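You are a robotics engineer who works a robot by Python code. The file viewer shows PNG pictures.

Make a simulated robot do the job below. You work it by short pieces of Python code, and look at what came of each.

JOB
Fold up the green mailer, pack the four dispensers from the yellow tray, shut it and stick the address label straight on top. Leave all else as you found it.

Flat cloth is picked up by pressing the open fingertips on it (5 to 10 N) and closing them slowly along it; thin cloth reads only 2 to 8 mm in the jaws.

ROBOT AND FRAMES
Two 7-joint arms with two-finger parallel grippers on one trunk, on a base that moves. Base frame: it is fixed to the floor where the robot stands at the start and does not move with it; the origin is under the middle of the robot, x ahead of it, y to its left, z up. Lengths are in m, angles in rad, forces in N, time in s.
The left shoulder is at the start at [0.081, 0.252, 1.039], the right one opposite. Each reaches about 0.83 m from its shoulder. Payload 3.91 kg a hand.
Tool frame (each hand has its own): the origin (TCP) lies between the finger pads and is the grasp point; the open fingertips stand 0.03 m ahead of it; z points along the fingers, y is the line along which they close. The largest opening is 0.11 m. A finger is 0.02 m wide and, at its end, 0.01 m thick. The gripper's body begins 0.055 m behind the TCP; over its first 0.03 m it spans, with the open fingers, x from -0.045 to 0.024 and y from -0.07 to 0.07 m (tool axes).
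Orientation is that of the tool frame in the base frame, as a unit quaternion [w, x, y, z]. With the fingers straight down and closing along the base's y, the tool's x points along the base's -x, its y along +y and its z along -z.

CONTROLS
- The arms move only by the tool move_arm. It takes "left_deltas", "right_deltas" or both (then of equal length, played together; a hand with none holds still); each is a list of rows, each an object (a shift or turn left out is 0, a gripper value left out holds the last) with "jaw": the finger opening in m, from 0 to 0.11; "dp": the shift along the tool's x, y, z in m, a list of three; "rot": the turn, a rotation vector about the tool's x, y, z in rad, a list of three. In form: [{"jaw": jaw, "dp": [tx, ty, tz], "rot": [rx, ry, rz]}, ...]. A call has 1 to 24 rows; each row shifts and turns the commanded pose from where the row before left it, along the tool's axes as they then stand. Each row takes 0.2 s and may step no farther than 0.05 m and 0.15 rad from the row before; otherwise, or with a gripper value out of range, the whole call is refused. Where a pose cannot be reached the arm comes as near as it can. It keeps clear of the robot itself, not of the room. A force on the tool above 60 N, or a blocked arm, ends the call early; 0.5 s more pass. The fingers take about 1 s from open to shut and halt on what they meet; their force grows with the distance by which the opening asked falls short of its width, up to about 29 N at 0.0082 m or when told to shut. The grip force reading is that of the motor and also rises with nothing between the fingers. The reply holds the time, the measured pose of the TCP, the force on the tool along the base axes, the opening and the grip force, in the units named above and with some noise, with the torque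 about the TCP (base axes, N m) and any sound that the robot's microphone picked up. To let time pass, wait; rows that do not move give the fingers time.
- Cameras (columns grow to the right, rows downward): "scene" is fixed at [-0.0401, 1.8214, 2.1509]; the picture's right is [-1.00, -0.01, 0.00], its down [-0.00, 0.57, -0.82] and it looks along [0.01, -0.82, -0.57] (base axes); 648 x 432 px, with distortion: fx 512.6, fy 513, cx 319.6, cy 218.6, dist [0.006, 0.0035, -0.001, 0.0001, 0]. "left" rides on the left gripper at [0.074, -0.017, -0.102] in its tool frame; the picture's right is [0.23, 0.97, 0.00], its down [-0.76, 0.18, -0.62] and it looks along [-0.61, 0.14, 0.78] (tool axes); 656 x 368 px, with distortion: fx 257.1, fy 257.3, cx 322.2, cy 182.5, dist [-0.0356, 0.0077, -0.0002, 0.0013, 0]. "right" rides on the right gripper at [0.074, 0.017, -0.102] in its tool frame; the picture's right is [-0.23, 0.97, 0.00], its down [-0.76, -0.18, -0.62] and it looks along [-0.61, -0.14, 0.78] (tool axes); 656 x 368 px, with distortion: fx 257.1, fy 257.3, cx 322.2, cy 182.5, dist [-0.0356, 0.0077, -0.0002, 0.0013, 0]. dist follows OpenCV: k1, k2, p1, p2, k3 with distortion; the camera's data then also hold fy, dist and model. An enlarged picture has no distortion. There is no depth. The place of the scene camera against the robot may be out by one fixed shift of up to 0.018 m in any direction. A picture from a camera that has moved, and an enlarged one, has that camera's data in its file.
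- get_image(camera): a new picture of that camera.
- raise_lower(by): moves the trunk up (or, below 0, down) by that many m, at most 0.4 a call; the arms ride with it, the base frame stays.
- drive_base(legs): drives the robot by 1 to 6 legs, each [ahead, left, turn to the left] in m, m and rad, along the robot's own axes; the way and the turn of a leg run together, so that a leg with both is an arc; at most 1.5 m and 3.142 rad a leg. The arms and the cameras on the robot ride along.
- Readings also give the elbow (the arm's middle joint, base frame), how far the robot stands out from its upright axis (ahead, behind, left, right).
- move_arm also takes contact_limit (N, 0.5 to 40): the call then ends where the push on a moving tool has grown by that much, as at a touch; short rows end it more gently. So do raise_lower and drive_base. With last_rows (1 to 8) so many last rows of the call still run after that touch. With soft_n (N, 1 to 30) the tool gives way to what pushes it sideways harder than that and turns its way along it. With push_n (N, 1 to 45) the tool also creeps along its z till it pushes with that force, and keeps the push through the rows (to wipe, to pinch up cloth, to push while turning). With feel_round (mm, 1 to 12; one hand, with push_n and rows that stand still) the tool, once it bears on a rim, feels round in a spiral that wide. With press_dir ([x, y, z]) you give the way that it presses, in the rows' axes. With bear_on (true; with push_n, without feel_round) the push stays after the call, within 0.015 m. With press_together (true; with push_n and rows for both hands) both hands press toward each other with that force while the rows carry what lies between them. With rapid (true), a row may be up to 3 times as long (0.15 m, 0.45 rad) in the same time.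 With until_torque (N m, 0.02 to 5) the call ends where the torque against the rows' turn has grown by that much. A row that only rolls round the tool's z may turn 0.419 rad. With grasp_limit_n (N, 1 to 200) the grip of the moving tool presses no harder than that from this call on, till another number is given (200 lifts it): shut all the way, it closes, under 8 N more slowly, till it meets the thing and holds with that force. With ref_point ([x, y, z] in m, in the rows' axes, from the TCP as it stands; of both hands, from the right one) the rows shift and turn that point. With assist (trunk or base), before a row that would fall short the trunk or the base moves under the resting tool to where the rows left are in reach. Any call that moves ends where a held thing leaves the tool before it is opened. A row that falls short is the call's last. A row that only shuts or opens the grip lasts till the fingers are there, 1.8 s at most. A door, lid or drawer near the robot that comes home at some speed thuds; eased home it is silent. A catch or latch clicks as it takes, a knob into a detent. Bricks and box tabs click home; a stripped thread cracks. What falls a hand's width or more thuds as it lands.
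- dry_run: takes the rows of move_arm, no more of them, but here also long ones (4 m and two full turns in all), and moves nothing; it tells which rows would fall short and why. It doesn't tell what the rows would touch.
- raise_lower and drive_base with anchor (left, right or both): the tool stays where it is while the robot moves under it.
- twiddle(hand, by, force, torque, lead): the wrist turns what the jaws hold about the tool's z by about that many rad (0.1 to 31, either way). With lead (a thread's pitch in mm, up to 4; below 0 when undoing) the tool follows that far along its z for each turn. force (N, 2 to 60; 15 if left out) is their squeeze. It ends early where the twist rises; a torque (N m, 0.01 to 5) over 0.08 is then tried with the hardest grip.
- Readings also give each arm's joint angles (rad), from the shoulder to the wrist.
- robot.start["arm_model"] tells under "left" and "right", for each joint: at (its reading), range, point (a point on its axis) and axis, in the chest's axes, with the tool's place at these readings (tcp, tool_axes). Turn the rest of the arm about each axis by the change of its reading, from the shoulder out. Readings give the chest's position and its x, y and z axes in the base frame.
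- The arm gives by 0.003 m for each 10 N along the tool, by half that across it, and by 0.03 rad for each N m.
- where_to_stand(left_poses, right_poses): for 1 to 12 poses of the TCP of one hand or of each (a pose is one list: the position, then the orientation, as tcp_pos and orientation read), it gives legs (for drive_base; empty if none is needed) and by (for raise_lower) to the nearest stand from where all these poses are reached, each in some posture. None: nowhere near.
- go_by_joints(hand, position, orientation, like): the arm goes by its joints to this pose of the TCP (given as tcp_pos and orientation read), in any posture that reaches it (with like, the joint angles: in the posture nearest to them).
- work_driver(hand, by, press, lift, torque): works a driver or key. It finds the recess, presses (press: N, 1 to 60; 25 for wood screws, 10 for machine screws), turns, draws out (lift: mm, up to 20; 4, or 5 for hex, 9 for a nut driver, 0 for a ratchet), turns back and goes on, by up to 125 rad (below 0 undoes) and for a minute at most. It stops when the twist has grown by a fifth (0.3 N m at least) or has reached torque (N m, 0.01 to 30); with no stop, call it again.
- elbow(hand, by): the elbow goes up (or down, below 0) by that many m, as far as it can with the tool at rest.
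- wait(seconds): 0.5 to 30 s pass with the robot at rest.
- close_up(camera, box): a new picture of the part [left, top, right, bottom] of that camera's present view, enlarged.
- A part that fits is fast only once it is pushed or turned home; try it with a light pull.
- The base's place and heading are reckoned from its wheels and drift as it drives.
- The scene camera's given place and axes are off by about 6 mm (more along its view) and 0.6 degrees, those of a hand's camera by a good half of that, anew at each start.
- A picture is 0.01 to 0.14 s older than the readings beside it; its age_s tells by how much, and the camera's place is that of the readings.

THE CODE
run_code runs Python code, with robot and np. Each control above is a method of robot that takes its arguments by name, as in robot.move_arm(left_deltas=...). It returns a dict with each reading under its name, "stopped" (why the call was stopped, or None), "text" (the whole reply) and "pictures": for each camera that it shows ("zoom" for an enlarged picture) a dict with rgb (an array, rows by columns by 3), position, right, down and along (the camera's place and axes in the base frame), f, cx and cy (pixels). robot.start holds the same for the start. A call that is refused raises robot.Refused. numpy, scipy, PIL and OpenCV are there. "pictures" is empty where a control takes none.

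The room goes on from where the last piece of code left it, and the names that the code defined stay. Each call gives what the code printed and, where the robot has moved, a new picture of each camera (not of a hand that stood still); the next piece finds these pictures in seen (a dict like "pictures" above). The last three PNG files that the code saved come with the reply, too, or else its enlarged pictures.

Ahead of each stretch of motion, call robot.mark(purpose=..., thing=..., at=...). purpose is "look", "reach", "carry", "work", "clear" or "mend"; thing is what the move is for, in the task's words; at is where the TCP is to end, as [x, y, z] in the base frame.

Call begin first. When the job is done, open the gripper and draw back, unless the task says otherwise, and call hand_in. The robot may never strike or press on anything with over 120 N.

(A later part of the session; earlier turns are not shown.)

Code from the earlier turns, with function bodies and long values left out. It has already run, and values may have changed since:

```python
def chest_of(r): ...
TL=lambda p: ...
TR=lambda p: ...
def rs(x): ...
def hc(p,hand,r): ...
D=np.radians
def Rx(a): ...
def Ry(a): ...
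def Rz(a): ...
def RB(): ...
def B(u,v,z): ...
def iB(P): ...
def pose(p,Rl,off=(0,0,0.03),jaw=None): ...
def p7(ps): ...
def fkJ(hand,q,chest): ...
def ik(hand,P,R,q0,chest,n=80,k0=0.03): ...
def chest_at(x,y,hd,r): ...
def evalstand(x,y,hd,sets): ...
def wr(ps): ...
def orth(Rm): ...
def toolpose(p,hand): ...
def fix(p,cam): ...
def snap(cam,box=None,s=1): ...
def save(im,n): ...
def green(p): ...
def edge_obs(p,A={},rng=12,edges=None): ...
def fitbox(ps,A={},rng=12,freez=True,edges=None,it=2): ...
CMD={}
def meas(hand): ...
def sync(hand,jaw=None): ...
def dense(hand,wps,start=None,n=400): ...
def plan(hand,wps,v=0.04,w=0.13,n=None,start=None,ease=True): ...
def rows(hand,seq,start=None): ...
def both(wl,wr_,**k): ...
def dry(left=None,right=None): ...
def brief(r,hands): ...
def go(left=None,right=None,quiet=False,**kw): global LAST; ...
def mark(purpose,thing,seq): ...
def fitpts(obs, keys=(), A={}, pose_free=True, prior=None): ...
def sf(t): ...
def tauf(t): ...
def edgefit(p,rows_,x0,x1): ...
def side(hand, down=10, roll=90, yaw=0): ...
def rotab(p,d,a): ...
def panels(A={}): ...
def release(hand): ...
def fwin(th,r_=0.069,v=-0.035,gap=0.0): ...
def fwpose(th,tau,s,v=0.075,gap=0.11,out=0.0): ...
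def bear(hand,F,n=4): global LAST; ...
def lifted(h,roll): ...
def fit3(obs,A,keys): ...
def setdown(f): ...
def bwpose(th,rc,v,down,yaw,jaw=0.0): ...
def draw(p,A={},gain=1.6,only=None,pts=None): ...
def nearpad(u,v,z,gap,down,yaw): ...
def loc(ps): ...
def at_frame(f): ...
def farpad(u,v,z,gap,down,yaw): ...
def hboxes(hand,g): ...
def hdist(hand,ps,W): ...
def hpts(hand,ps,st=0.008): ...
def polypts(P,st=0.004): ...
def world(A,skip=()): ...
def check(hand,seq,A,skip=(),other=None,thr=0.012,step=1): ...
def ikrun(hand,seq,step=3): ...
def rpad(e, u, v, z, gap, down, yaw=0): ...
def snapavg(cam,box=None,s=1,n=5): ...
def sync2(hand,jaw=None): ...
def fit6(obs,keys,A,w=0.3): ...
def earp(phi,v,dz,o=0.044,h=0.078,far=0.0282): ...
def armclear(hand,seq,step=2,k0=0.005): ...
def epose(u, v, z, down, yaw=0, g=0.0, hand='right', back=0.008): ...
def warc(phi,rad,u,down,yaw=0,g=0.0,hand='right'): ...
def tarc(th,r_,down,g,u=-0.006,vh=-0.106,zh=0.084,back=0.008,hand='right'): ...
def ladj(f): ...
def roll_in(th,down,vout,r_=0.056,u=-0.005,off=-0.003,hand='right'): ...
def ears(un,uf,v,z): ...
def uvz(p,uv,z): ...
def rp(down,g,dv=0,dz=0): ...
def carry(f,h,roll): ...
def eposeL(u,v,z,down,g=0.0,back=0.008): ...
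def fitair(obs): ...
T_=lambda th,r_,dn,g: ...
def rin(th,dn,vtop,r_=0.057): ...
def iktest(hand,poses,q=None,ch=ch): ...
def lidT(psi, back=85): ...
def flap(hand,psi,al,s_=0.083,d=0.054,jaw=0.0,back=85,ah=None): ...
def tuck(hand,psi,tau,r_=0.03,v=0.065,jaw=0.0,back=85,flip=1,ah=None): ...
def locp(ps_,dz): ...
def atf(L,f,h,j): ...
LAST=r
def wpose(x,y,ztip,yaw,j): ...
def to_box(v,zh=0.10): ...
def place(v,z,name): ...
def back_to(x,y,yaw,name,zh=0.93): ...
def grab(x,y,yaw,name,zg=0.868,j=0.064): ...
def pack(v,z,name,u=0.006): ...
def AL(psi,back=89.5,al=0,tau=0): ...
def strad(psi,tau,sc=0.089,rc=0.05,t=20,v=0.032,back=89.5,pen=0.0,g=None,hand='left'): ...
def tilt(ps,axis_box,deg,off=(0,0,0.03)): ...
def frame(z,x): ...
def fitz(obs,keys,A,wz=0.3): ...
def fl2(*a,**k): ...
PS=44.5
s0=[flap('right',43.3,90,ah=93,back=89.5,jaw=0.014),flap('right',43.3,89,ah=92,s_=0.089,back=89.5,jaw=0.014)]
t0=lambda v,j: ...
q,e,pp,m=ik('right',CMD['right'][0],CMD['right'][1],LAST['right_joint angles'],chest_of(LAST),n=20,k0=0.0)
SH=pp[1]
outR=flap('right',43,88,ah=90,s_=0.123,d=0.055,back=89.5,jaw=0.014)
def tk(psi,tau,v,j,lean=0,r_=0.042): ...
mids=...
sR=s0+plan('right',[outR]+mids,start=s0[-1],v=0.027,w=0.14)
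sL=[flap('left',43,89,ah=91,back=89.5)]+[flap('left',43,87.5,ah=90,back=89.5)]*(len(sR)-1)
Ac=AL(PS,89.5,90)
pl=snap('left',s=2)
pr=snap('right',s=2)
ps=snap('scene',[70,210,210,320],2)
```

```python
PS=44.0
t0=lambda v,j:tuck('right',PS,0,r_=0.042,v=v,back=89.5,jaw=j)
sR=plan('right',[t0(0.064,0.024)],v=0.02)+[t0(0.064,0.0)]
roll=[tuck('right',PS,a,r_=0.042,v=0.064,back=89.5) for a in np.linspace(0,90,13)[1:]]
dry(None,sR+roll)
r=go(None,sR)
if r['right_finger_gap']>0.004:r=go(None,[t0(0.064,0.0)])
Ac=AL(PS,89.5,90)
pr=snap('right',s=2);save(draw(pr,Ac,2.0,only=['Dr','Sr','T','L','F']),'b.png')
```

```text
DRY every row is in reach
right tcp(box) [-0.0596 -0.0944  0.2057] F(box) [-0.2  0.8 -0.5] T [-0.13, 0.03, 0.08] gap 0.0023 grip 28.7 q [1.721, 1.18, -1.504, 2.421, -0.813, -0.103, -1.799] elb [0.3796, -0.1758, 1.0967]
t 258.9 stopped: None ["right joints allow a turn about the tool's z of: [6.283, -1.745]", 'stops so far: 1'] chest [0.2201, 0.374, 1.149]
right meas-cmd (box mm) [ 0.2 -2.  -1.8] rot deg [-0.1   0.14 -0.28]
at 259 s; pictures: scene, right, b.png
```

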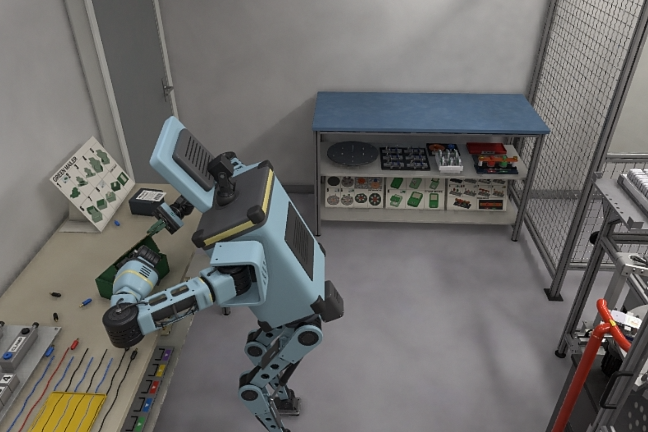

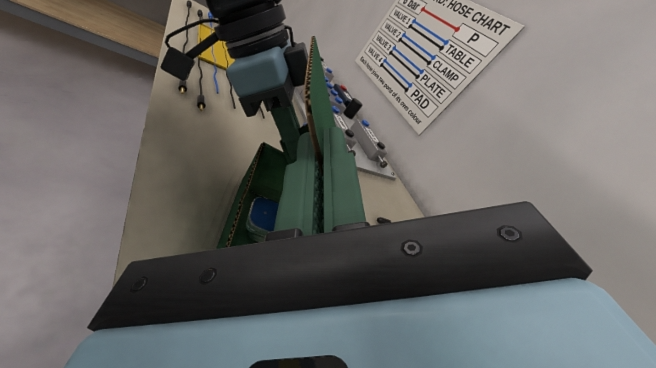

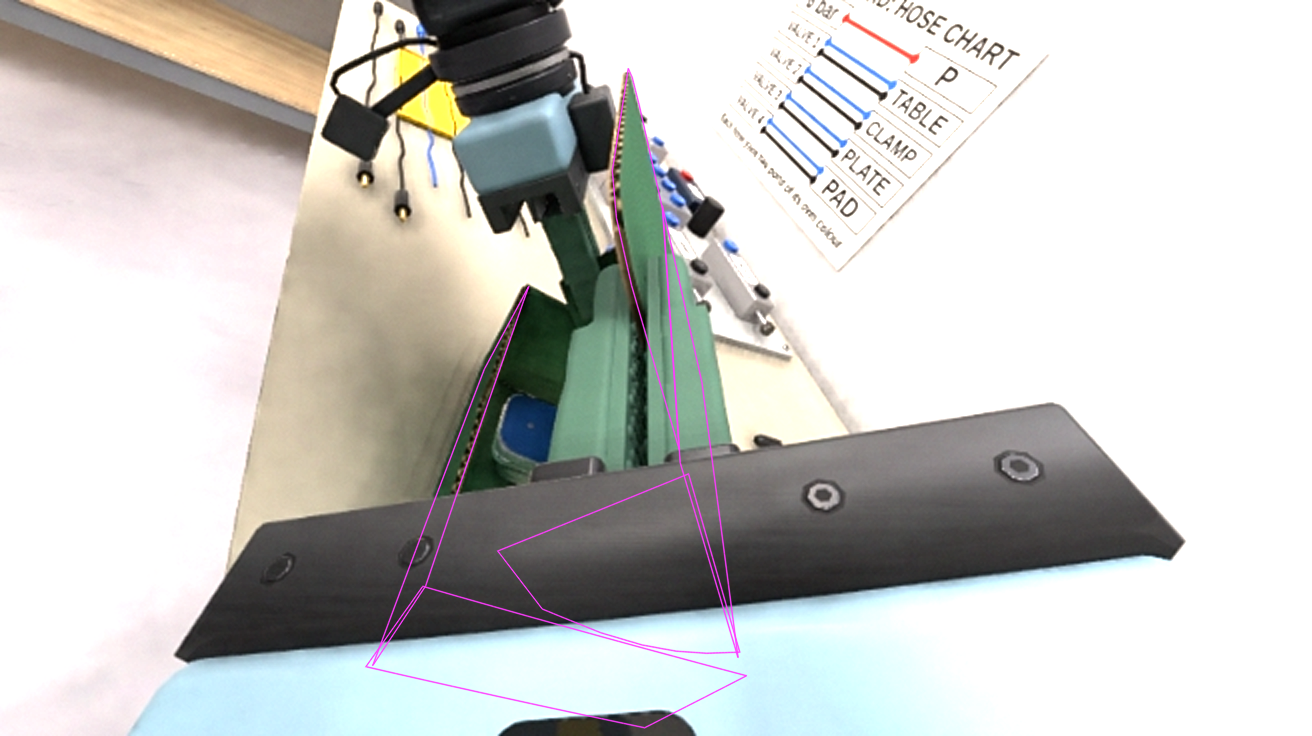

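```python
def strad(psi,tau,sc=0.089,rc=0.05,t=22,v=0.022,back=89.5,pen=0.0,g=None,pen2=0.0):
    o,es,ev,ed=lidT(psi,back)
    P1=o+es*sc-ed*(0.00125-pen);F_=es*np.cos(D(tau))+ed*np.sin(D(tau));Nin=-es*np.sin(D(tau))+ed*np.cos(D(tau))
    P2=o+es*0.1395+F_*rc-Nin*(0.00125-pen2);a=P2-P1;gg=np.linalg.norm(a);a/=gg
    if g is not None:gg=g
    n=-ed*(a@es)+es*(a@ed);z=-np.cos(D(t))*ev-np.sin(D(t))*n;x=np.sin(D(t))*ev-np.cos(D(t))*n
    return pose(P1+a*gg/2+v*ev,np.array([x,np.cross(z,x),z]).T,(0.009,0,0.029),gg)
o,es,ev,ed=lidT(PS,89.5)
sl0=[flap('left',43,86.5,ah=90,back=89.5,jaw=0.014),flap('left',43,86.5,ah=90,s_=0.089,back=89.5,jaw=0.014)]
outL=flap('left',43,86,ah=90,s_=0.123,d=0.055,back=89.5,jaw=0.014)
S0=strad(PS,-12,g=0.072);print(iB(S0[0]+0.03*S0[1][:,2]),(RB().T@S0[1]).round(2))
lift=lambda p_,h,dv=0:(p_[0]+RB()@(-ed*h+ev*dv),p_[1],p_[2])
midsL=[pose((-0.057,0.135,0.130),frame(-es*0.97-ev*0.2,ed+0.15*ev),jaw=0.02),pose((-0.04,0.16,0.15),frame(-es*0.75-ev*0.65,ed+0.25*ev),jaw=0.035),pose((-0.012,0.14,0.182),frame(-es*0.35-ev*0.9+0.15*ed,ed+0.25*ev),jaw=0.055),lift(S0,0.014,0.05),lift(S0,0.006,0.0)]
sL=sl0+plan('left',[outL]+midsL,start=sl0[-1],v=0.032,w=0.14);print(len(sL))
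check('left',sL,AL(PS,89.5,89),step=1);armclear('left',sL,step=4)
K=[strad(PS,-12,g=0.072),strad(PS,45,g=0.078),strad(PS,90),strad(38,110),strad(25,110),strad(12,40,g=0.07),strad(0,-10,g=0.06)]
AA=[AL(PS,89.5,90,0),AL(PS,89.5,90,55),AL(PS,89.5,90,90),AL(38,89.5,90,110),AL(25,89.5,90,110),AL(12,89.5,90,95),AL(0,89.5,90,90)]
check('left',K,lambda i:AA[i]);dry(sL[1::2]+K)
```

```text
[-0.008   0.0177  0.1772] [[-0.71  0.64 -0.29]
 [ 0.37 -0.   -0.93]
 [-0.6  -0.77 -0.24]]
19
0 tip [-0.025  0.1    0.099] g 0.014 ztab 94 ['T/body 11', 'Dl/tip-1 3', 'Sl/tip+1 9', 'Il/tip+1 10']
1 tip [-0.03   0.1    0.103] g 0.014 ztab 98 ['T/body 11', 'Dl/tip-1 3']
2 tip [-0.041  0.099  0.113] g 0.014 ztab 109 ['T/body 11', 'Dl/tip-1 5']
3 tip [-0.058  0.111  0.128] g 0.015 ztab 123 ['Dl/tip-1 10']
4 tip [-0.058  0.128  0.129] g 0.018 ztab 124 []
5 tip [-0.055  0.14   0.132] g 0.022 ztab 126 []
6 tip [-0.051  0.149  0.136] g 0.026 ztab 129 []
7 tip [-0.047  0.156  0.142] g 0.029 ztab 131 []
8 tip [-0.042  0.16   0.148] g 0.034 ztab 129 []
9 tip [-0.035  0.16   0.156] g 0.039 ztab 131 []
10 tip [-0.025  0.156  0.166] g 0.044 ztab 136 []
11 tip [-0.017  0.15   0.176] g 0.049 ztab 142 []
12 tip [-0.012  0.141  0.182] g 0.055 ztab 147 []
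13 tip [-0.011  0.129  0.183] g 0.060 ztab 149 []
14 tip [-0.009  0.114  0.185] g 0.065 ztab 151 []
15 tip [-0.005  0.093  0.186] g 0.070 ztab 151 ['L/tip+1 10', 'Dl/tip+1 9']
16 tip [0.003 0.064 0.187] g 0.072 ztab 150 []
17 tip [-0.001  0.033  0.184] g 0.072 ztab 146 ['L/tip+1 10']
18 tip [-0.004  0.018  0.181] g 0.072 ztab 144 ['L/tip+1 7']
0 [ 1.96  0.7  -1.59  2.24  0.71 -1.24  1.28] err 0.000 marg 0.27 elb [0.52 0.81 1.12] wr [0.55 0.51 1.11] forearm: table 165 label 639
4 [ 1.99  0.92 -1.52  2.32  0.93 -1.05  0.98] err 0.000 marg 0.19 elb [0.47 0.87 1.13] wr [0.55 0.57 1.14] forearm: table 189 label 709
8 [ 1.87  1.05 -1.41  1.94  1.98 -0.71 -0.22] err 0.000 marg 0.57 elb [0.43 0.9  1.12] wr [0.65 0.68 1.13] forearm: table 175 label 779
12 [ 1.75  0.7  -1.15  1.35  2.44 -1.32 -0.6 ] err 0.000 marg 0.42 elb [0.51 0.82 1.08] wr [0.78 0.67 1.12] forearm: table 155 label 751
16 [ 1.8   0.24 -1.09  0.8   2.46 -1.83 -0.59] err 0.000 marg 0.18 elb [0.57 0.68 1.08] wr [0.85 0.56 1.1 ] forearm: table 143 label 635
18 [ 1.73  0.23 -1.04  0.97  2.41 -1.71 -0.51] err 0.000 marg 0.30 elb [0.56 0.67 1.06] wr [0.82 0.52 1.1 ] forearm: table 131 label 600
0 tip [-0.008  0.018  0.177] g 0.072 ztab 140 ['L/tip+1 1', 'T/tip-1 9']
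1 tip [-0.024  0.018  0.166] g 0.078 ztab 116 ['L/tip+1 2', 'T/tip-1 2', 'Dl/car 9']
2 tip [-0.027  0.018  0.152] g 0.073 ztab 100 ['L/car -2', 'T/car 1', 'Dl/car -1']
3 tip [-0.028  0.018  0.137] g 0.060 ztab 76 ['L/car -3', 'T/car -1', 'Dl/car -2']
4 tip [-0.038  0.018  0.113] g 0.060 ztab 49 ['F/tip-1 7', 'L/car -3', 'T/car -1', 'Dl/car -2']
5 tip [-0.05   0.018  0.105] g 0.070 ztab 48 ['L/tip+1 2', 'T/car 10', 'Dl/body 11']
6 tip [-0.046  0.018  0.094] g 0.060 ztab 42 ['F/tip-1 7', 'L/tip+1 1', 'T/tip-1 12']
DRY every row is in reach
at 259 s; pictures: scene
```

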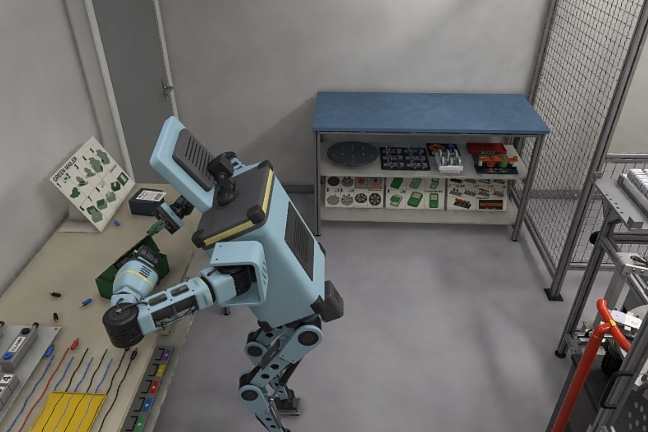

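```python
strad.__defaults__=(0.089,0.05,25,0.036,89.5,0.0,None,0.0)
S0=strad(PS,-12,g=0.072)
midsL=[pose((-0.057,0.135,0.130),frame(-es*0.97-ev*0.2,ed+0.15*ev),jaw=0.02),pose((-0.04,0.16,0.15),frame(-es*0.75-ev*0.65,ed+0.25*ev),jaw=0.035),pose((-0.012,0.14,0.184),frame(-es*0.35-ev*0.9+0.17*ed,ed+0.28*ev),jaw=0.055),lift(S0,0.016,0.045),lift(S0,0.005,0.0)]
sL=sl0+plan('left',[outL]+midsL,start=sl0[-1],v=0.032,w=0.14)+[lift(S0,0.001)]
K=[strad(PS,-12,g=0.072),strad(PS,45,g=0.078),strad(PS,90),strad(38,110),strad(25,110),strad(12,40,g=0.07),strad(0,-10,g=0.06)]
check('left',K,lambda i:AA[i]);armclear('left',sL+K,step=3)
d_=dry(sL)
if 'every row' in d_['text']:
    mark('reach','lid of the green mailer',[S0]);r=go(sL);brief(r,['right'])
    Ac=AL(PS,89.5,90)
    pl=snap('left',s=2);pr=snap('right',s=2);ps=snap('scene',[70,210,210,320],2)
    save(draw(pl,Ac,2.0,only=['Dl','Sl','T','L','F']),'a.png');save(draw(pr,Ac,2.0,only=['Dr','Sr','T','L','F']),'b.png');save(draw(ps,Ac,1.5,only=['L','T','Dl','Dr','Sl']),'c.png')
```

```text
0 tip [-0.008  0.031  0.177] g 0.072 ztab 140 ['L/tip+1 1', 'T/tip-1 9']
1 tip [-0.024  0.031  0.166] g 0.078 ztab 124 ['L/tip+1 2', 'T/tip-1 2']
2 tip [-0.027  0.031  0.152] g 0.073 ztab 107 ['L/tip+1 2', 'T/tip-1 2']
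3 tip [-0.028  0.031  0.136] g 0.060 ztab 83 ['L/tip+1 2', 'T/tip-1 2', 'Dl/car 10']
4 tip [-0.038  0.031  0.112] g 0.060 ztab 55 ['F/tip-1 7', 'L/tip+1 2', 'T/tip-1 2', 'Dl/car 10']
5 tip [-0.05   0.031  0.104] g 0.070 ztab 56 ['L/tip+1 2']
6 tip [-0.046  0.031  0.093] g 0.060 ztab 49 ['F/tip-1 7', 'L/tip+1 1', 'T/tip-1 12']
0 [ 1.96  0.7  -1.59  2.24  0.71 -1.24  1.28] err 0.000 marg 0.27 elb [0.52 0.81 1.12] wr [0.55 0.51 1.11] forearm: table 165 label 639
3 [ 2.    0.81 -1.53  2.36  0.81 -1.25  1.22] err 0.000 marg 0.16 elb [0.49 0.84 1.13] wr [0.53 0.54 1.14] forearm: table 188 label 678
6 [ 1.98  1.05 -1.51  2.16  1.36 -0.74  0.43] err 0.000 marg 0.35 elb [0.43 0.9  1.13] wr [0.59 0.63 1.14] forearm: table 188 label 754
9 [ 1.81  0.99 -1.32  1.81  2.19 -0.84 -0.42] err 0.000 marg 0.67 elb [0.45 0.89 1.1 ] wr [0.68 0.69 1.13] forearm: table 168 label 781
12 [ 1.77  0.7  -1.16  1.34  2.43 -1.34 -0.6 ] err 0.000 marg 0.43 elb [0.51 0.82 1.08] wr [0.78 0.67 1.13] forearm: table 160 label 751
15 [ 1.82  0.34 -1.12  0.86  2.46 -1.82 -0.62] err 0.000 marg 0.18 elb [0.56 0.71 1.08] wr [0.85 0.6  1.12] forearm: table 154 label 677
18 [ 1.77  0.21 -1.07  0.89  2.41 -1.79 -0.54] err 0.000 marg 0.22 elb [0.56 0.67 1.07] wr [0.83 0.52 1.1 ] forearm: table 139 label 605
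21 [ 1.64  0.38 -0.96  1.29  2.22 -1.57 -0.82] err 0.000 marg 0.43 elb [0.54 0.72 1.04] wr [0.78 0.55 1.12] forearm: table 134 label 631
24 [ 1.31  0.55 -0.79  1.71  1.94 -1.19 -1.52] err 0.000 marg 0.81 elb [0.48 0.78 0.96] wr [0.7  0.58 1.06] forearm: table 69 label 661
26 [ 1.43  0.48 -0.91  1.5   2.07 -1.42 -1.1 ] err 0.000 marg 0.59 elb [0.51 0.76 0.98] wr [0.74 0.57 1.05] forearm: table 73 label 640
DRY every row is in reach
left tcp(box) [0.0023 0.0558 0.1858] F(box) [ 0.2  0.5 -0.1] T [-0.01, 0.01, -0.01] gap 0.0718 grip 0.1 q [1.812, 0.251, -1.216, 0.922, 2.529, -1.728, -0.599] elb [0.5655, 0.677, 1.08]
t 263.6 stopped: None ["left joints allow a turn about the tool's z of: [2.618, -3.665]", 'stops so far: 1'] chest [0.2201, 0.3742, 1.1494]
left meas-cmd (box mm) [-0.3 -2.2 -0.2] rot deg [-0.26 -0.62  0.03]
right tcp(box) [-0.0593 -0.0946  0.2059] F(box) [-0.7  0.   0.3] T [-0.08, 0.0, 0.01] gap 0.0022 grip 28.7 q [1.719, 1.18, -1.504, 2.419, -0.813, -0.101, -1.799] elb [0.3812, -0.1759, 1.0962]
t 263.6 stopped: None ["left joints allow a turn about the tool's z of: [2.618, -3.665]", 'stops so far: 1'] chest [0.2201, 0.3742, 1.1494]
at 264 s; pictures: scene, left, a.png, b.png, c.png
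```

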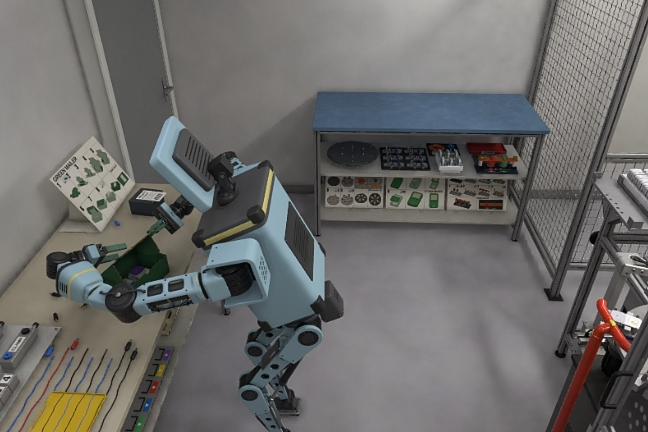

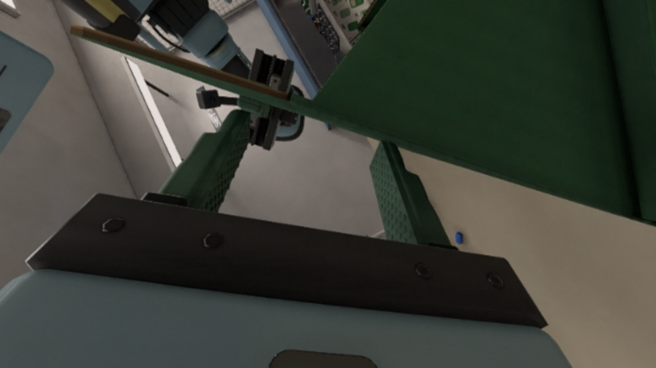

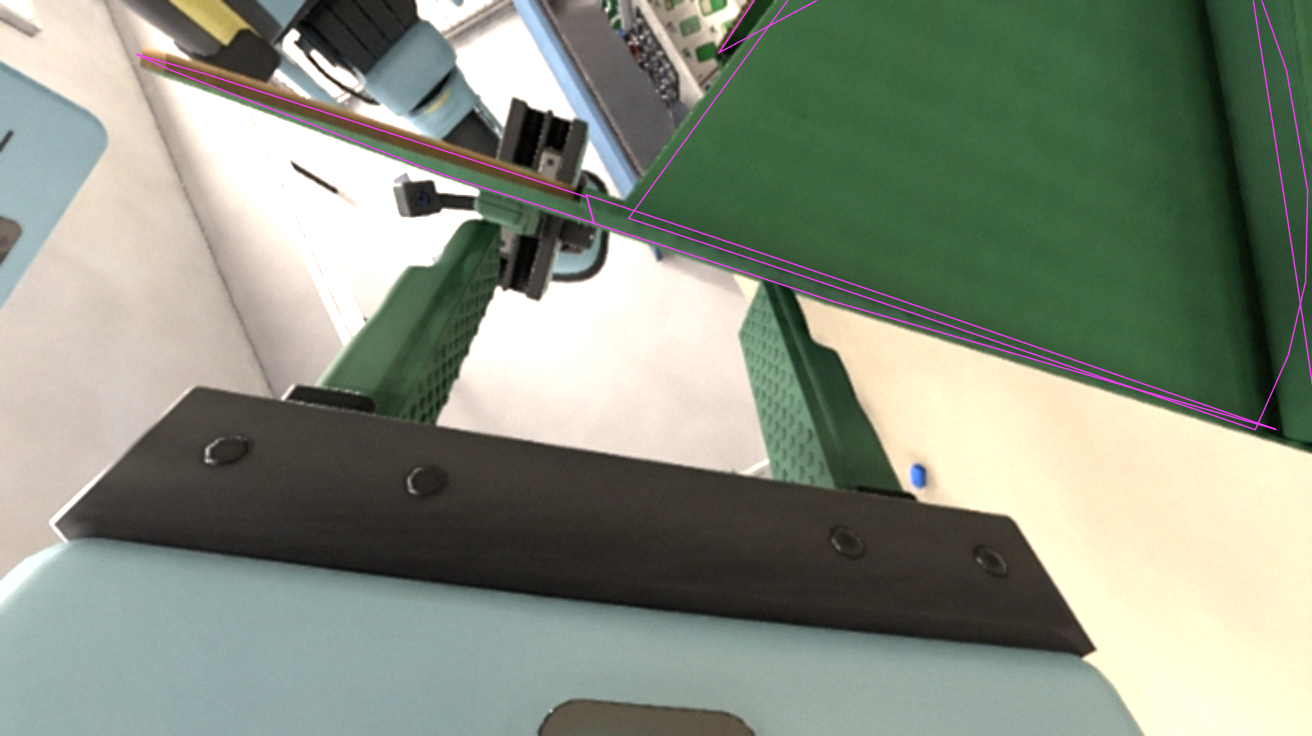

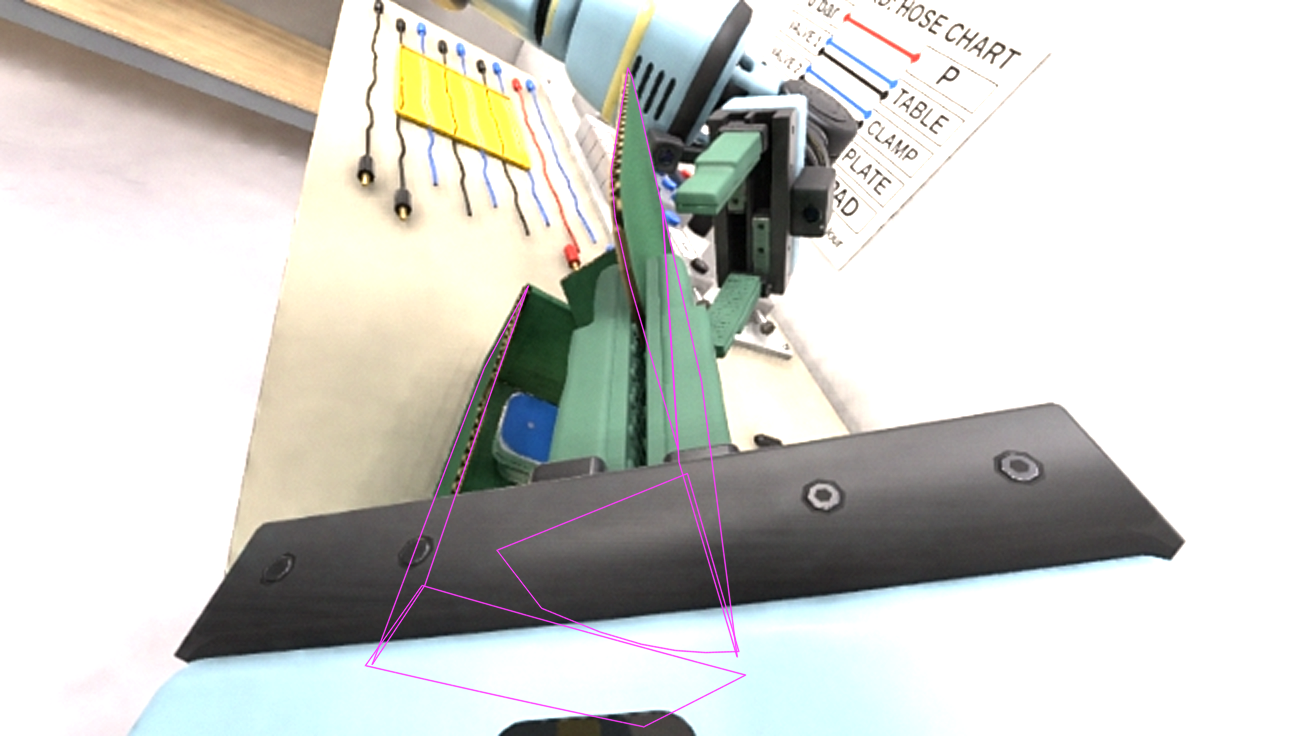

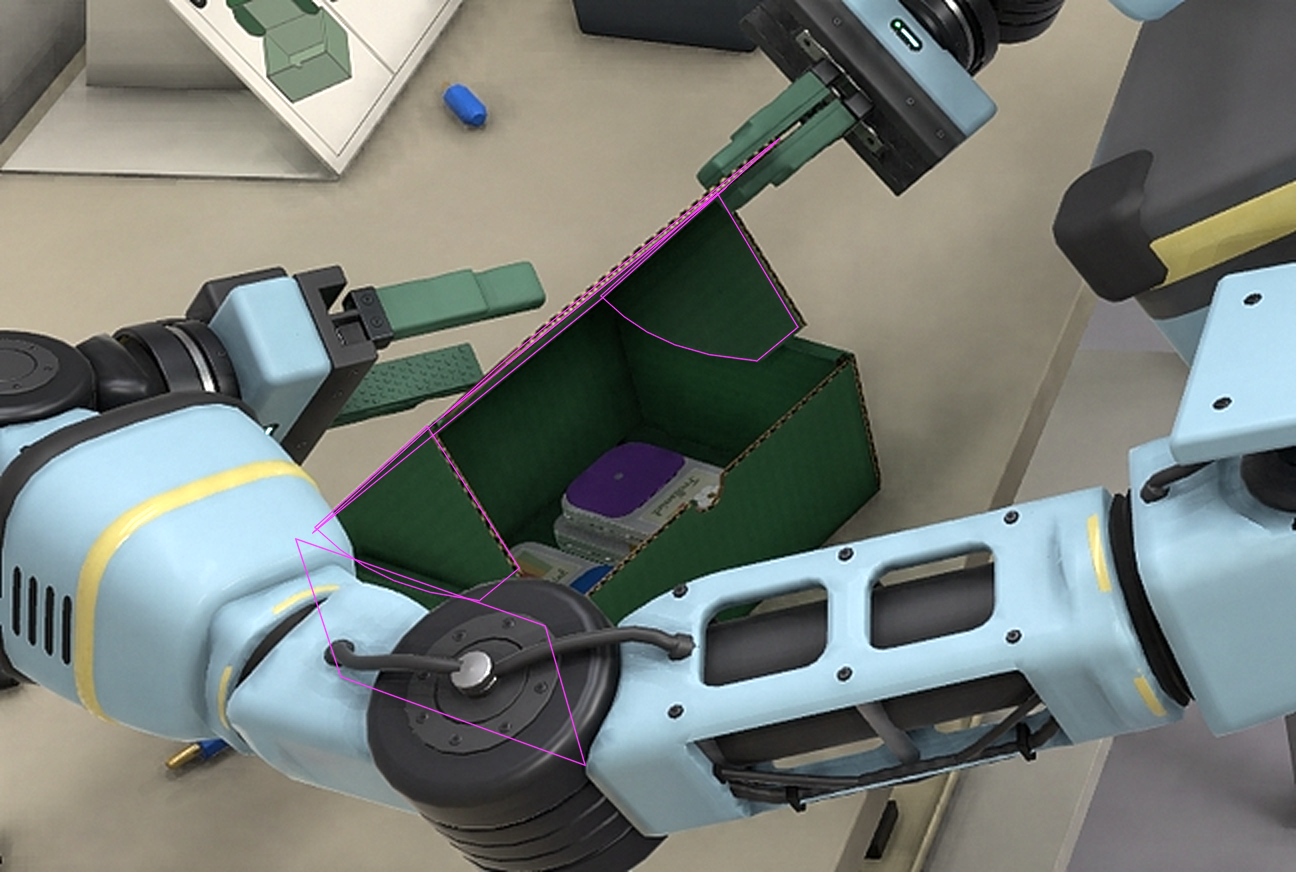

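```python
def strb(psi,beta,g,sc=0.089,t=25,v=0.036,back=89.5,pen=0.0):
    o,es,ev,ed=lidT(psi,back);P1=o+es*sc-ed*(0.00125-pen);a=es*np.cos(D(beta))+ed*np.sin(D(beta))
    n=-ed*(a@es)+es*(a@ed);z=-np.cos(D(t))*ev-np.sin(D(t))*n;x=np.sin(D(t))*ev-np.cos(D(t))*n
    return pose(P1+a*g/2+v*ev,np.array([x,np.cross(z,x),z]).T,(0.009,0,0.029),g)
from scipy.optimize import brentq
def beta_for(tau,g,clr,sc=0.089,pen=0.0):
    f=lambda b:(g*np.cos(D(b))-(0.1395-sc))*np.sin(D(tau))-(g*np.sin(D(b))-0.00125+pen)*np.cos(D(tau))-0.00125-clr
    return brentq(f,-20,min(max(tau,1),80))
taus=[0,3,10,18,26,34,42,50,58,66,74,81,87,90]
bs=[min(beta_for(max(t_-3,0),0.072,0.006,pen=0.002),-6+t_*0.5) for t_ in taus];print(np.round(bs,1))
sL=[strb(PS,b,0.072,pen=0.002) for b in bs];sR=[tuck('right',PS,a,r_=0.042,v=0.064,back=89.5) for a in taus]
check('left',sL,lambda i:AL(PS,89.5,89,taus[i]),other=sR,step=3);check('right',sR,lambda i:AL(PS,89.5,89,taus[i]),other=sL,step=4);armclear('right',sR,step=4)
d_=dry(sL,sR)
if 'every row' in d_['text']:
    mark('work','tuck flap of the green mailer',sR);r=go(sL,sR)
    Ac=AL(PS,89.5,90,90)
    pl=snap('left',s=2);pr=snap('right',s=2);ps=snap('scene',[70,210,210,320],2)
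    save(draw(pl,Ac,2.0,only=['Dl','Sl','T','L','F']),'a.png');save(draw(pr,Ac,2.0,only=['Dr','Sr','T','L','F']),'b.png');save(draw(ps,Ac,1.5,only=['L','T','Dl','Dr','Sl']),'c.png')
```

```text
[-6.4 -6.4 -4.3 -2.   0.4  2.9  5.6  8.6 12.1 16.1 20.9 25.9 30.9 33.7]
0 tip [-0.009  0.031  0.176] g 0.072 ztab 139 ['L/tip+1 -1', 'T/tip-1 7']
3 tip [-0.012  0.031  0.174] g 0.072 ztab 139 ['L/tip+1 -1', 'T/tip-1 8']
6 tip [-0.016  0.031  0.171] g 0.072 ztab 135 ['L/tip+1 -0', 'T/tip-1 9']
9 tip [-0.021  0.031  0.167] g 0.072 ztab 126 ['L/tip+1 -0', 'T/tip-1 9']
12 tip [-0.026  0.031  0.159] g 0.072 ztab 115 ['L/tip+1 -0', 'T/tip-1 10']
13 tip [-0.026  0.031  0.157] g 0.072 ztab 113 ['L/tip+1 -0', 'T/tip-1 10']
0 tip [-0.058 -0.064  0.208] g 0.000 ztab 138 ['T/tip-1 -1']
4 tip [-0.068 -0.064  0.192] g 0.000 ztab 126 ['T/tip-1 -1']
8 tip [-0.069 -0.064  0.168] g 0.000 ztab 110 ['T/tip-1 -1']
12 tip [-0.059 -0.064  0.15 ] g 0.000 ztab 76 ['T/tip-1 -1', 'Dr/fin-1 7']
13 tip [-0.057 -0.064  0.148] g 0.000 ztab 70 ['T/tip-1 -1', 'Dr/fin-1 5']
0 [ 1.71  1.18 -1.5   2.42 -0.82 -0.1  -1.79] err 0.000 marg 0.10 elb [ 0.38 -0.18  1.09] wr [0.51 0.1  1.07] forearm: table 127 label 221
4 [ 1.77  1.17 -1.63  2.43 -1.05 -0.16 -2.07] err 0.000 marg 0.08 elb [ 0.38 -0.17  1.1 ] wr [0.5  0.11 1.05] forearm: table 116 label 221
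8 [ 1.8   1.15 -1.74  2.41 -1.29 -0.23 -2.44] err 0.000 marg 0.11 elb [ 0.39 -0.17  1.1 ] wr [0.5  0.11 1.03] forearm: table 98 label 214
12 [ 1.77  1.14 -1.76  2.35 -1.52 -0.24 -2.75] err 0.000 marg 0.16 elb [ 0.39 -0.17  1.09] wr [0.51 0.1  1.01] forearm: table 83 label 202
13 [ 1.75  1.14 -1.75  2.34 -1.54 -0.24 -2.78] err 0.000 marg 0.17 elb [ 0.39 -0.17  1.09] wr [0.51 0.1  1.01] forearm: table 81 label 201
DRY every row is in reach
left tcp(box) [-0.0246  0.0564  0.1705] F(box) [ 3.  -0.1  1.8] T [-0.13, -0.13, 0.07] gap 0.0723 grip 1.0 q [1.682, 0.48, -1.093, 1.407, 2.276, -1.388, -1.025] elb [0.5364, 0.7555, 1.0508]
right tcp(box) [-0.0582 -0.0928  0.1476] F(box) [-3.1  1.  -1. ] T [0.08, 0.13, 0.28] gap 0.0022 grip 29.3 q [1.749, 1.136, -1.745, 2.34, -1.555, -0.236, -2.759] elb [0.3883, -0.1702, 1.0905]
t 266.9 stopped: None ["left joints allow a turn about the tool's z of: [2.094, -4.363]", "right joints allow a turn about the tool's z of: [5.76, -0.175]", 'stops so far: 1'] chest [0.2201, 0.374, 1.1494]
left meas-cmd (box mm) [ 1.3 -2.4  0.3] rot deg [-0.03 -0.6   0.31]
right meas-cmd (box mm) [-0.6  0.8 -0.1] rot deg [-0.06  0.58  0.35]
at 267 s; pictures: scene, right, left, a.png, b.png, c.png
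```

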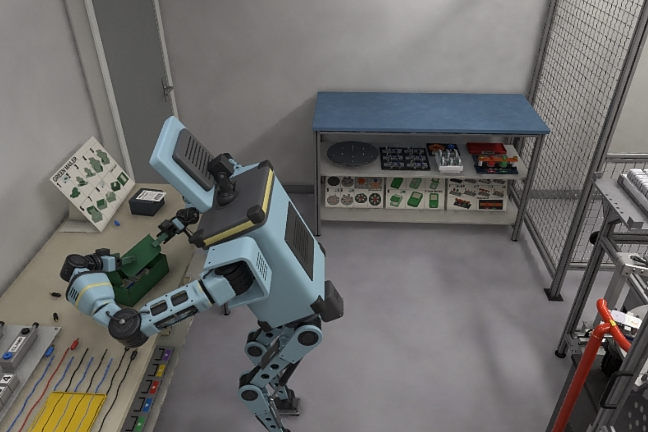

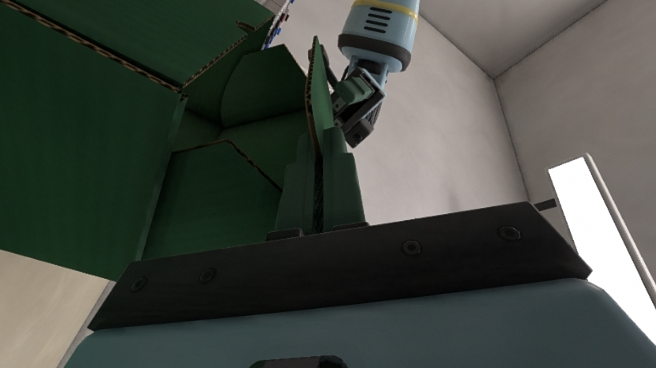

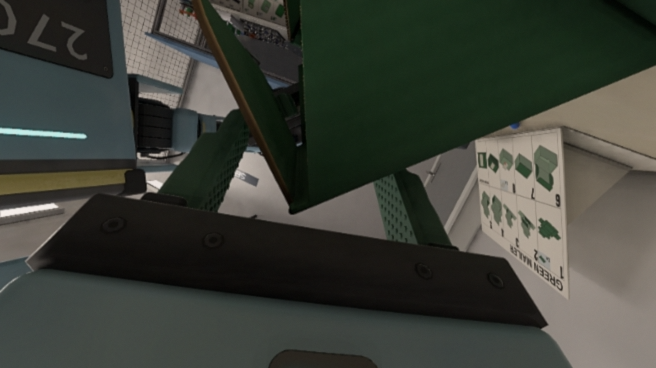

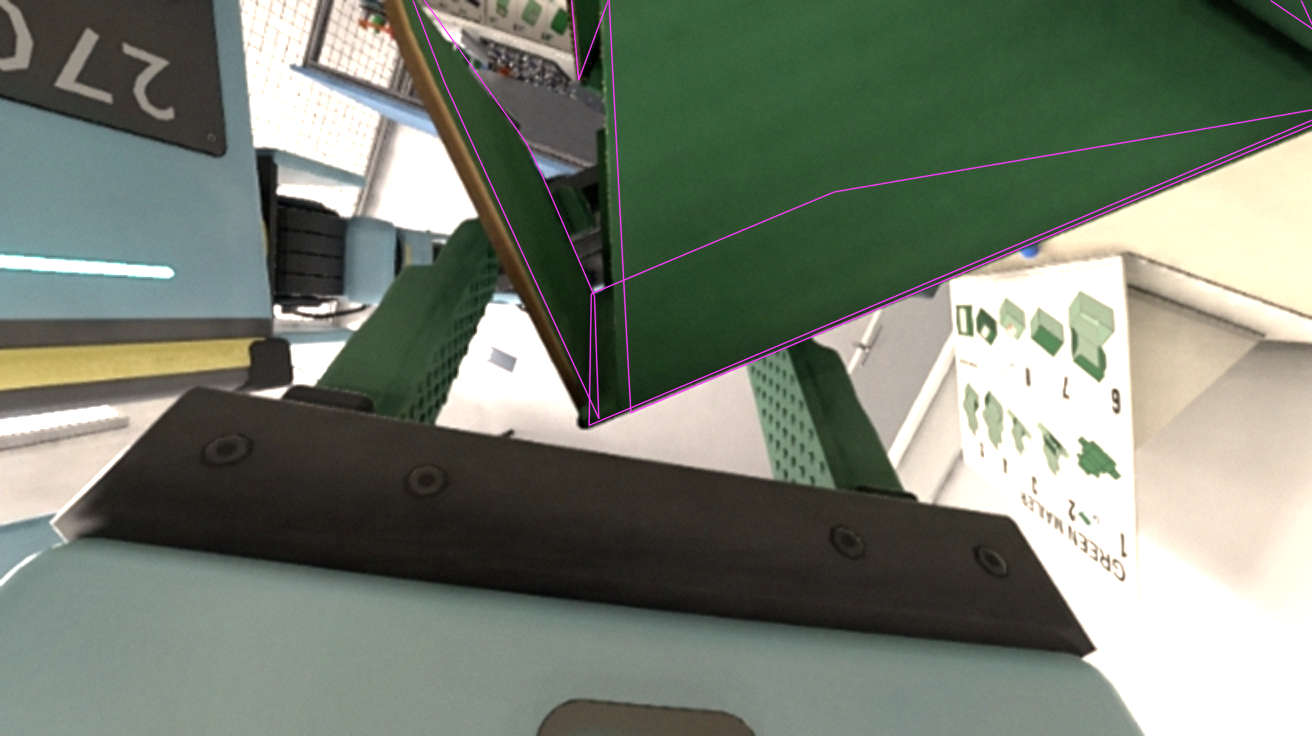

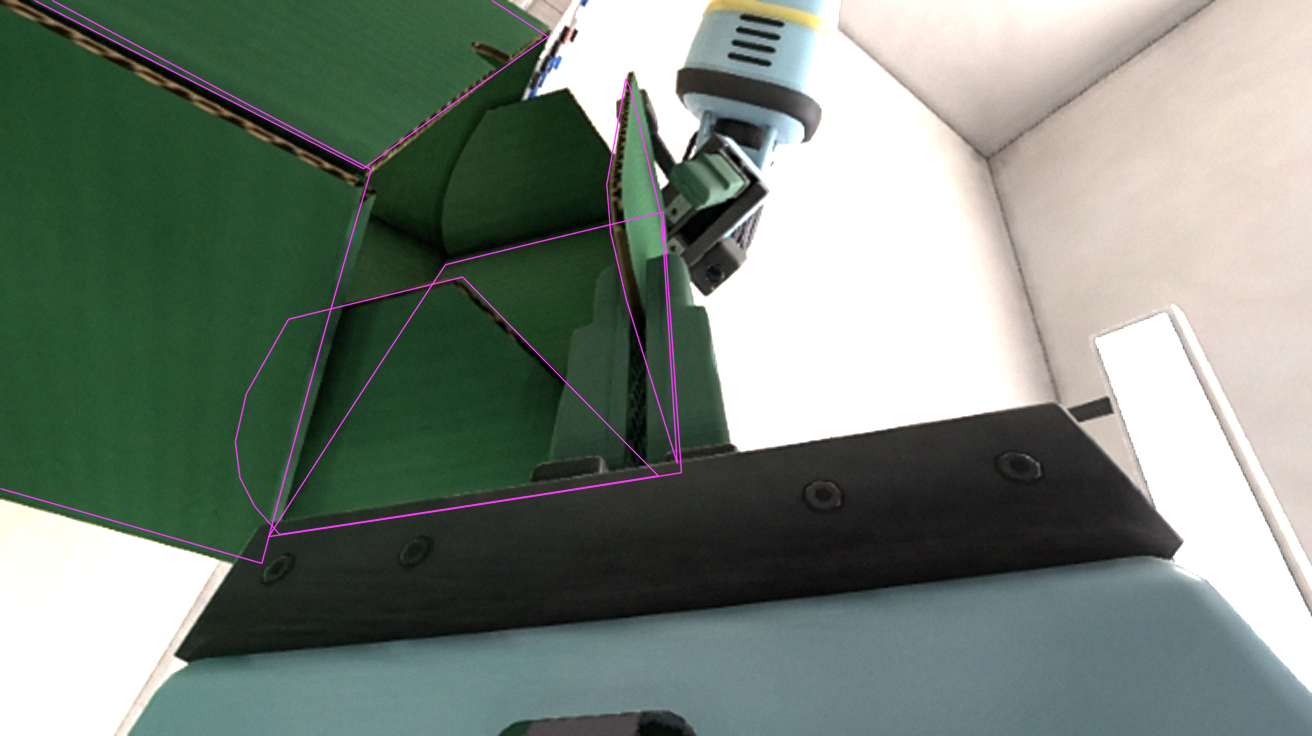

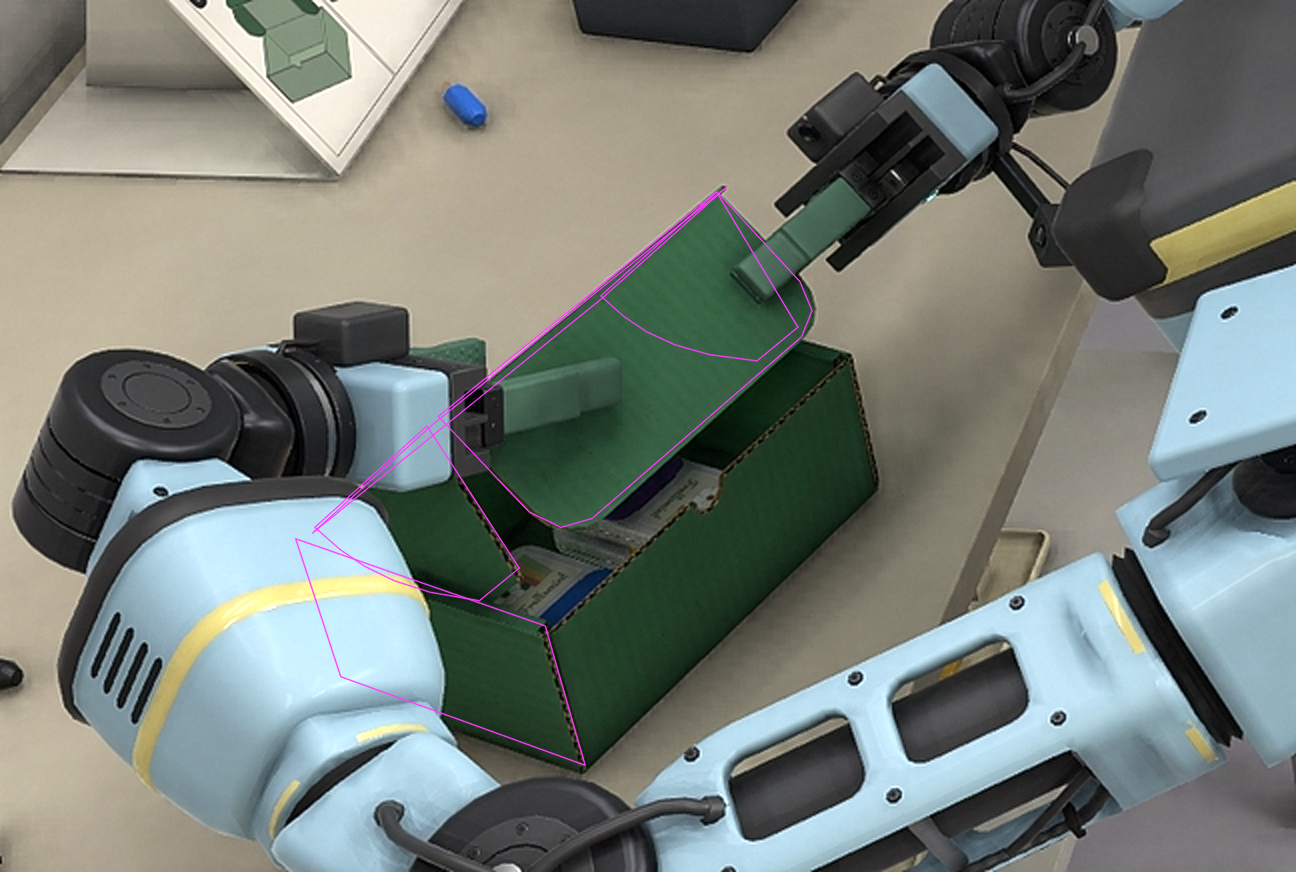

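```python
b90=beta_for(90,0.072,0.0,pen=0.0015);print(b90)
sL=[strb(PS,39.5,0.072,pen=0.002),strb(PS,b90+0.5,0.072,pen=0.0015)]
mark('work','tuck flap of the green mailer',sL);r=go(sL);brief(r,['right'])
pl=snap('left',s=2);pr=snap('right',[260,0,440,160],2)
save(draw(pl,Ac,2.0,only=['Dl','Sl','T','L','F']),'a.png');save(draw(pr,None,2.0),'b.png')
wall=lambda dz,dv=0,u=-0.015:pose((u,-0.104+dv,0.0845+dz),side('right',12,0),(0,-0.008,0.03),0)
o,es,ev,ed=lidT(PS,89.5)
def tko(v,j,out):
    p_=tuck('right',PS,90,r_=0.042,v=v,back=89.5,jaw=j);return (p_[0]+RB()@(es*out),p_[1],j)
sr0=[tko(0.064,0.0145,0.0035),tko(0.07,0.0145,0.0035)]
sR=sr0+plan('right',[tko(0.105,0.0145,0.0035),pose((-0.04,-0.114,0.122),Ry(0)@side('right',6,-22),jaw=0.004),wall(0.012,-0.002),wall(0.003)],start=sr0[-1],v=0.025)
print(len(sR));check('right',sR,AL(PS,89.5,89,90));armclear('right',sR,step=3);dry(None,sR)
```

```text
44.04862567408422
left tcp(box) [-0.029   0.0564  0.1663] F(box) [ 0.9 -0.3  4.9] T [-0.08, 0.09, -0.02] gap 0.0725 grip 1.7 q [1.642, 0.531, -1.068, 1.506, 2.225, -1.293, -1.155] elb [0.5279, 0.7695, 1.0411]
t 267.6 stopped: None ["left joints allow a turn about the tool's z of: [1.92, -4.538]", 'stops so far: 1'] chest [0.22, 0.3741, 1.1491]
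left meas-cmd (box mm) [ 0.2 -1.8  3.5] rot deg [-0.29 -0.57  0.42]
right tcp(box) [-0.0572 -0.093   0.1488] F(box) [-1.5  1.5 -0.3] T [-0.04, 0.08, 0.22] gap 0.0022 grip 28.8 q [1.751, 1.136, -1.744, 2.34, -1.546, -0.234, -2.77] elb [0.3883, -0.1702, 1.0905]
t 267.6 stopped: None ["left joints allow a turn about the tool's z of: [1.92, -4.538]", 'stops so far: 1'] chest [0.22, 0.3741, 1.1491]
12
0 tip [-0.06  -0.064  0.151] g 0.015 ztab 73 ['T/tip-1 2', 'Dr/fin-1 2']
1 tip [-0.06  -0.07   0.151] g 0.015 ztab 73 ['T/tip-1 2', 'Dr/fin-1 4']
2 tip [-0.06  -0.082  0.151] g 0.015 ztab 73 ['T/tip-1 2', 'Dr/tip-1 7']
3 tip [-0.06  -0.105  0.151] g 0.015 ztab 73 ['Dr/tip-1 10']
4 tip [-0.053 -0.113  0.143] g 0.011 ztab 76 []
5 tip [-0.048 -0.115  0.135] g 0.008 ztab 78 []
6 tip [-0.043 -0.115  0.127] g 0.006 ztab 75 []
7 tip [-0.038 -0.113  0.12 ] g 0.004 ztab 71 []
8 tip [-0.032 -0.111  0.117] g 0.002 ztab 71 []
9 tip [-0.025 -0.109  0.114] g 0.001 ztab 73 ['Dr/tip+1 11']
10 tip [-0.016 -0.105  0.106] g 0.000 ztab 71 ['Dr/tip+1 7']
11 tip [-0.015 -0.102  0.095] g 0.000 ztab 60 ['EFr/tip-1 11', 'Dr/tip+1 4', 'Sr/tip-1 4', 'Ir/tip-1 5']
0 [ 1.74  1.14 -1.73  2.35 -1.5  -0.23 -2.82] err 0.000 marg 0.16 elb [ 0.39 -0.17  1.09] wr [0.51 0.1  1.01] forearm: table 83 label 203
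3 [ 1.75  1.29 -1.76  2.39 -1.97 -0.25 -2.38] err 0.000 marg 0.12 elb [ 0.35 -0.19  1.1 ] wr [0.49 0.07 1.01] forearm: table 86 label 206
6 [ 1.89  1.3  -1.91  2.34 -2.17 -0.23 -1.82] err 0.000 marg 0.18 elb [ 0.35 -0.19  1.11] wr [0.5  0.05 1.01] forearm: table 86 label 193
9 [ 2.08  1.24 -2.08  2.28 -2.21 -0.19 -1.37] err 0.000 marg 0.23 elb [ 0.37 -0.19  1.13] wr [0.52 0.05 1.02] forearm: table 96 label 181
11 [ 2.08  1.19 -2.11  2.23 -2.2  -0.2  -1.27] err 0.000 marg 0.29 elb [ 0.38 -0.18  1.13] wr [0.54 0.06 1.  ] forearm: table 88 label 168
DRY every row is in reach
at 268 s; pictures: scene, left, a.png, b.png
```

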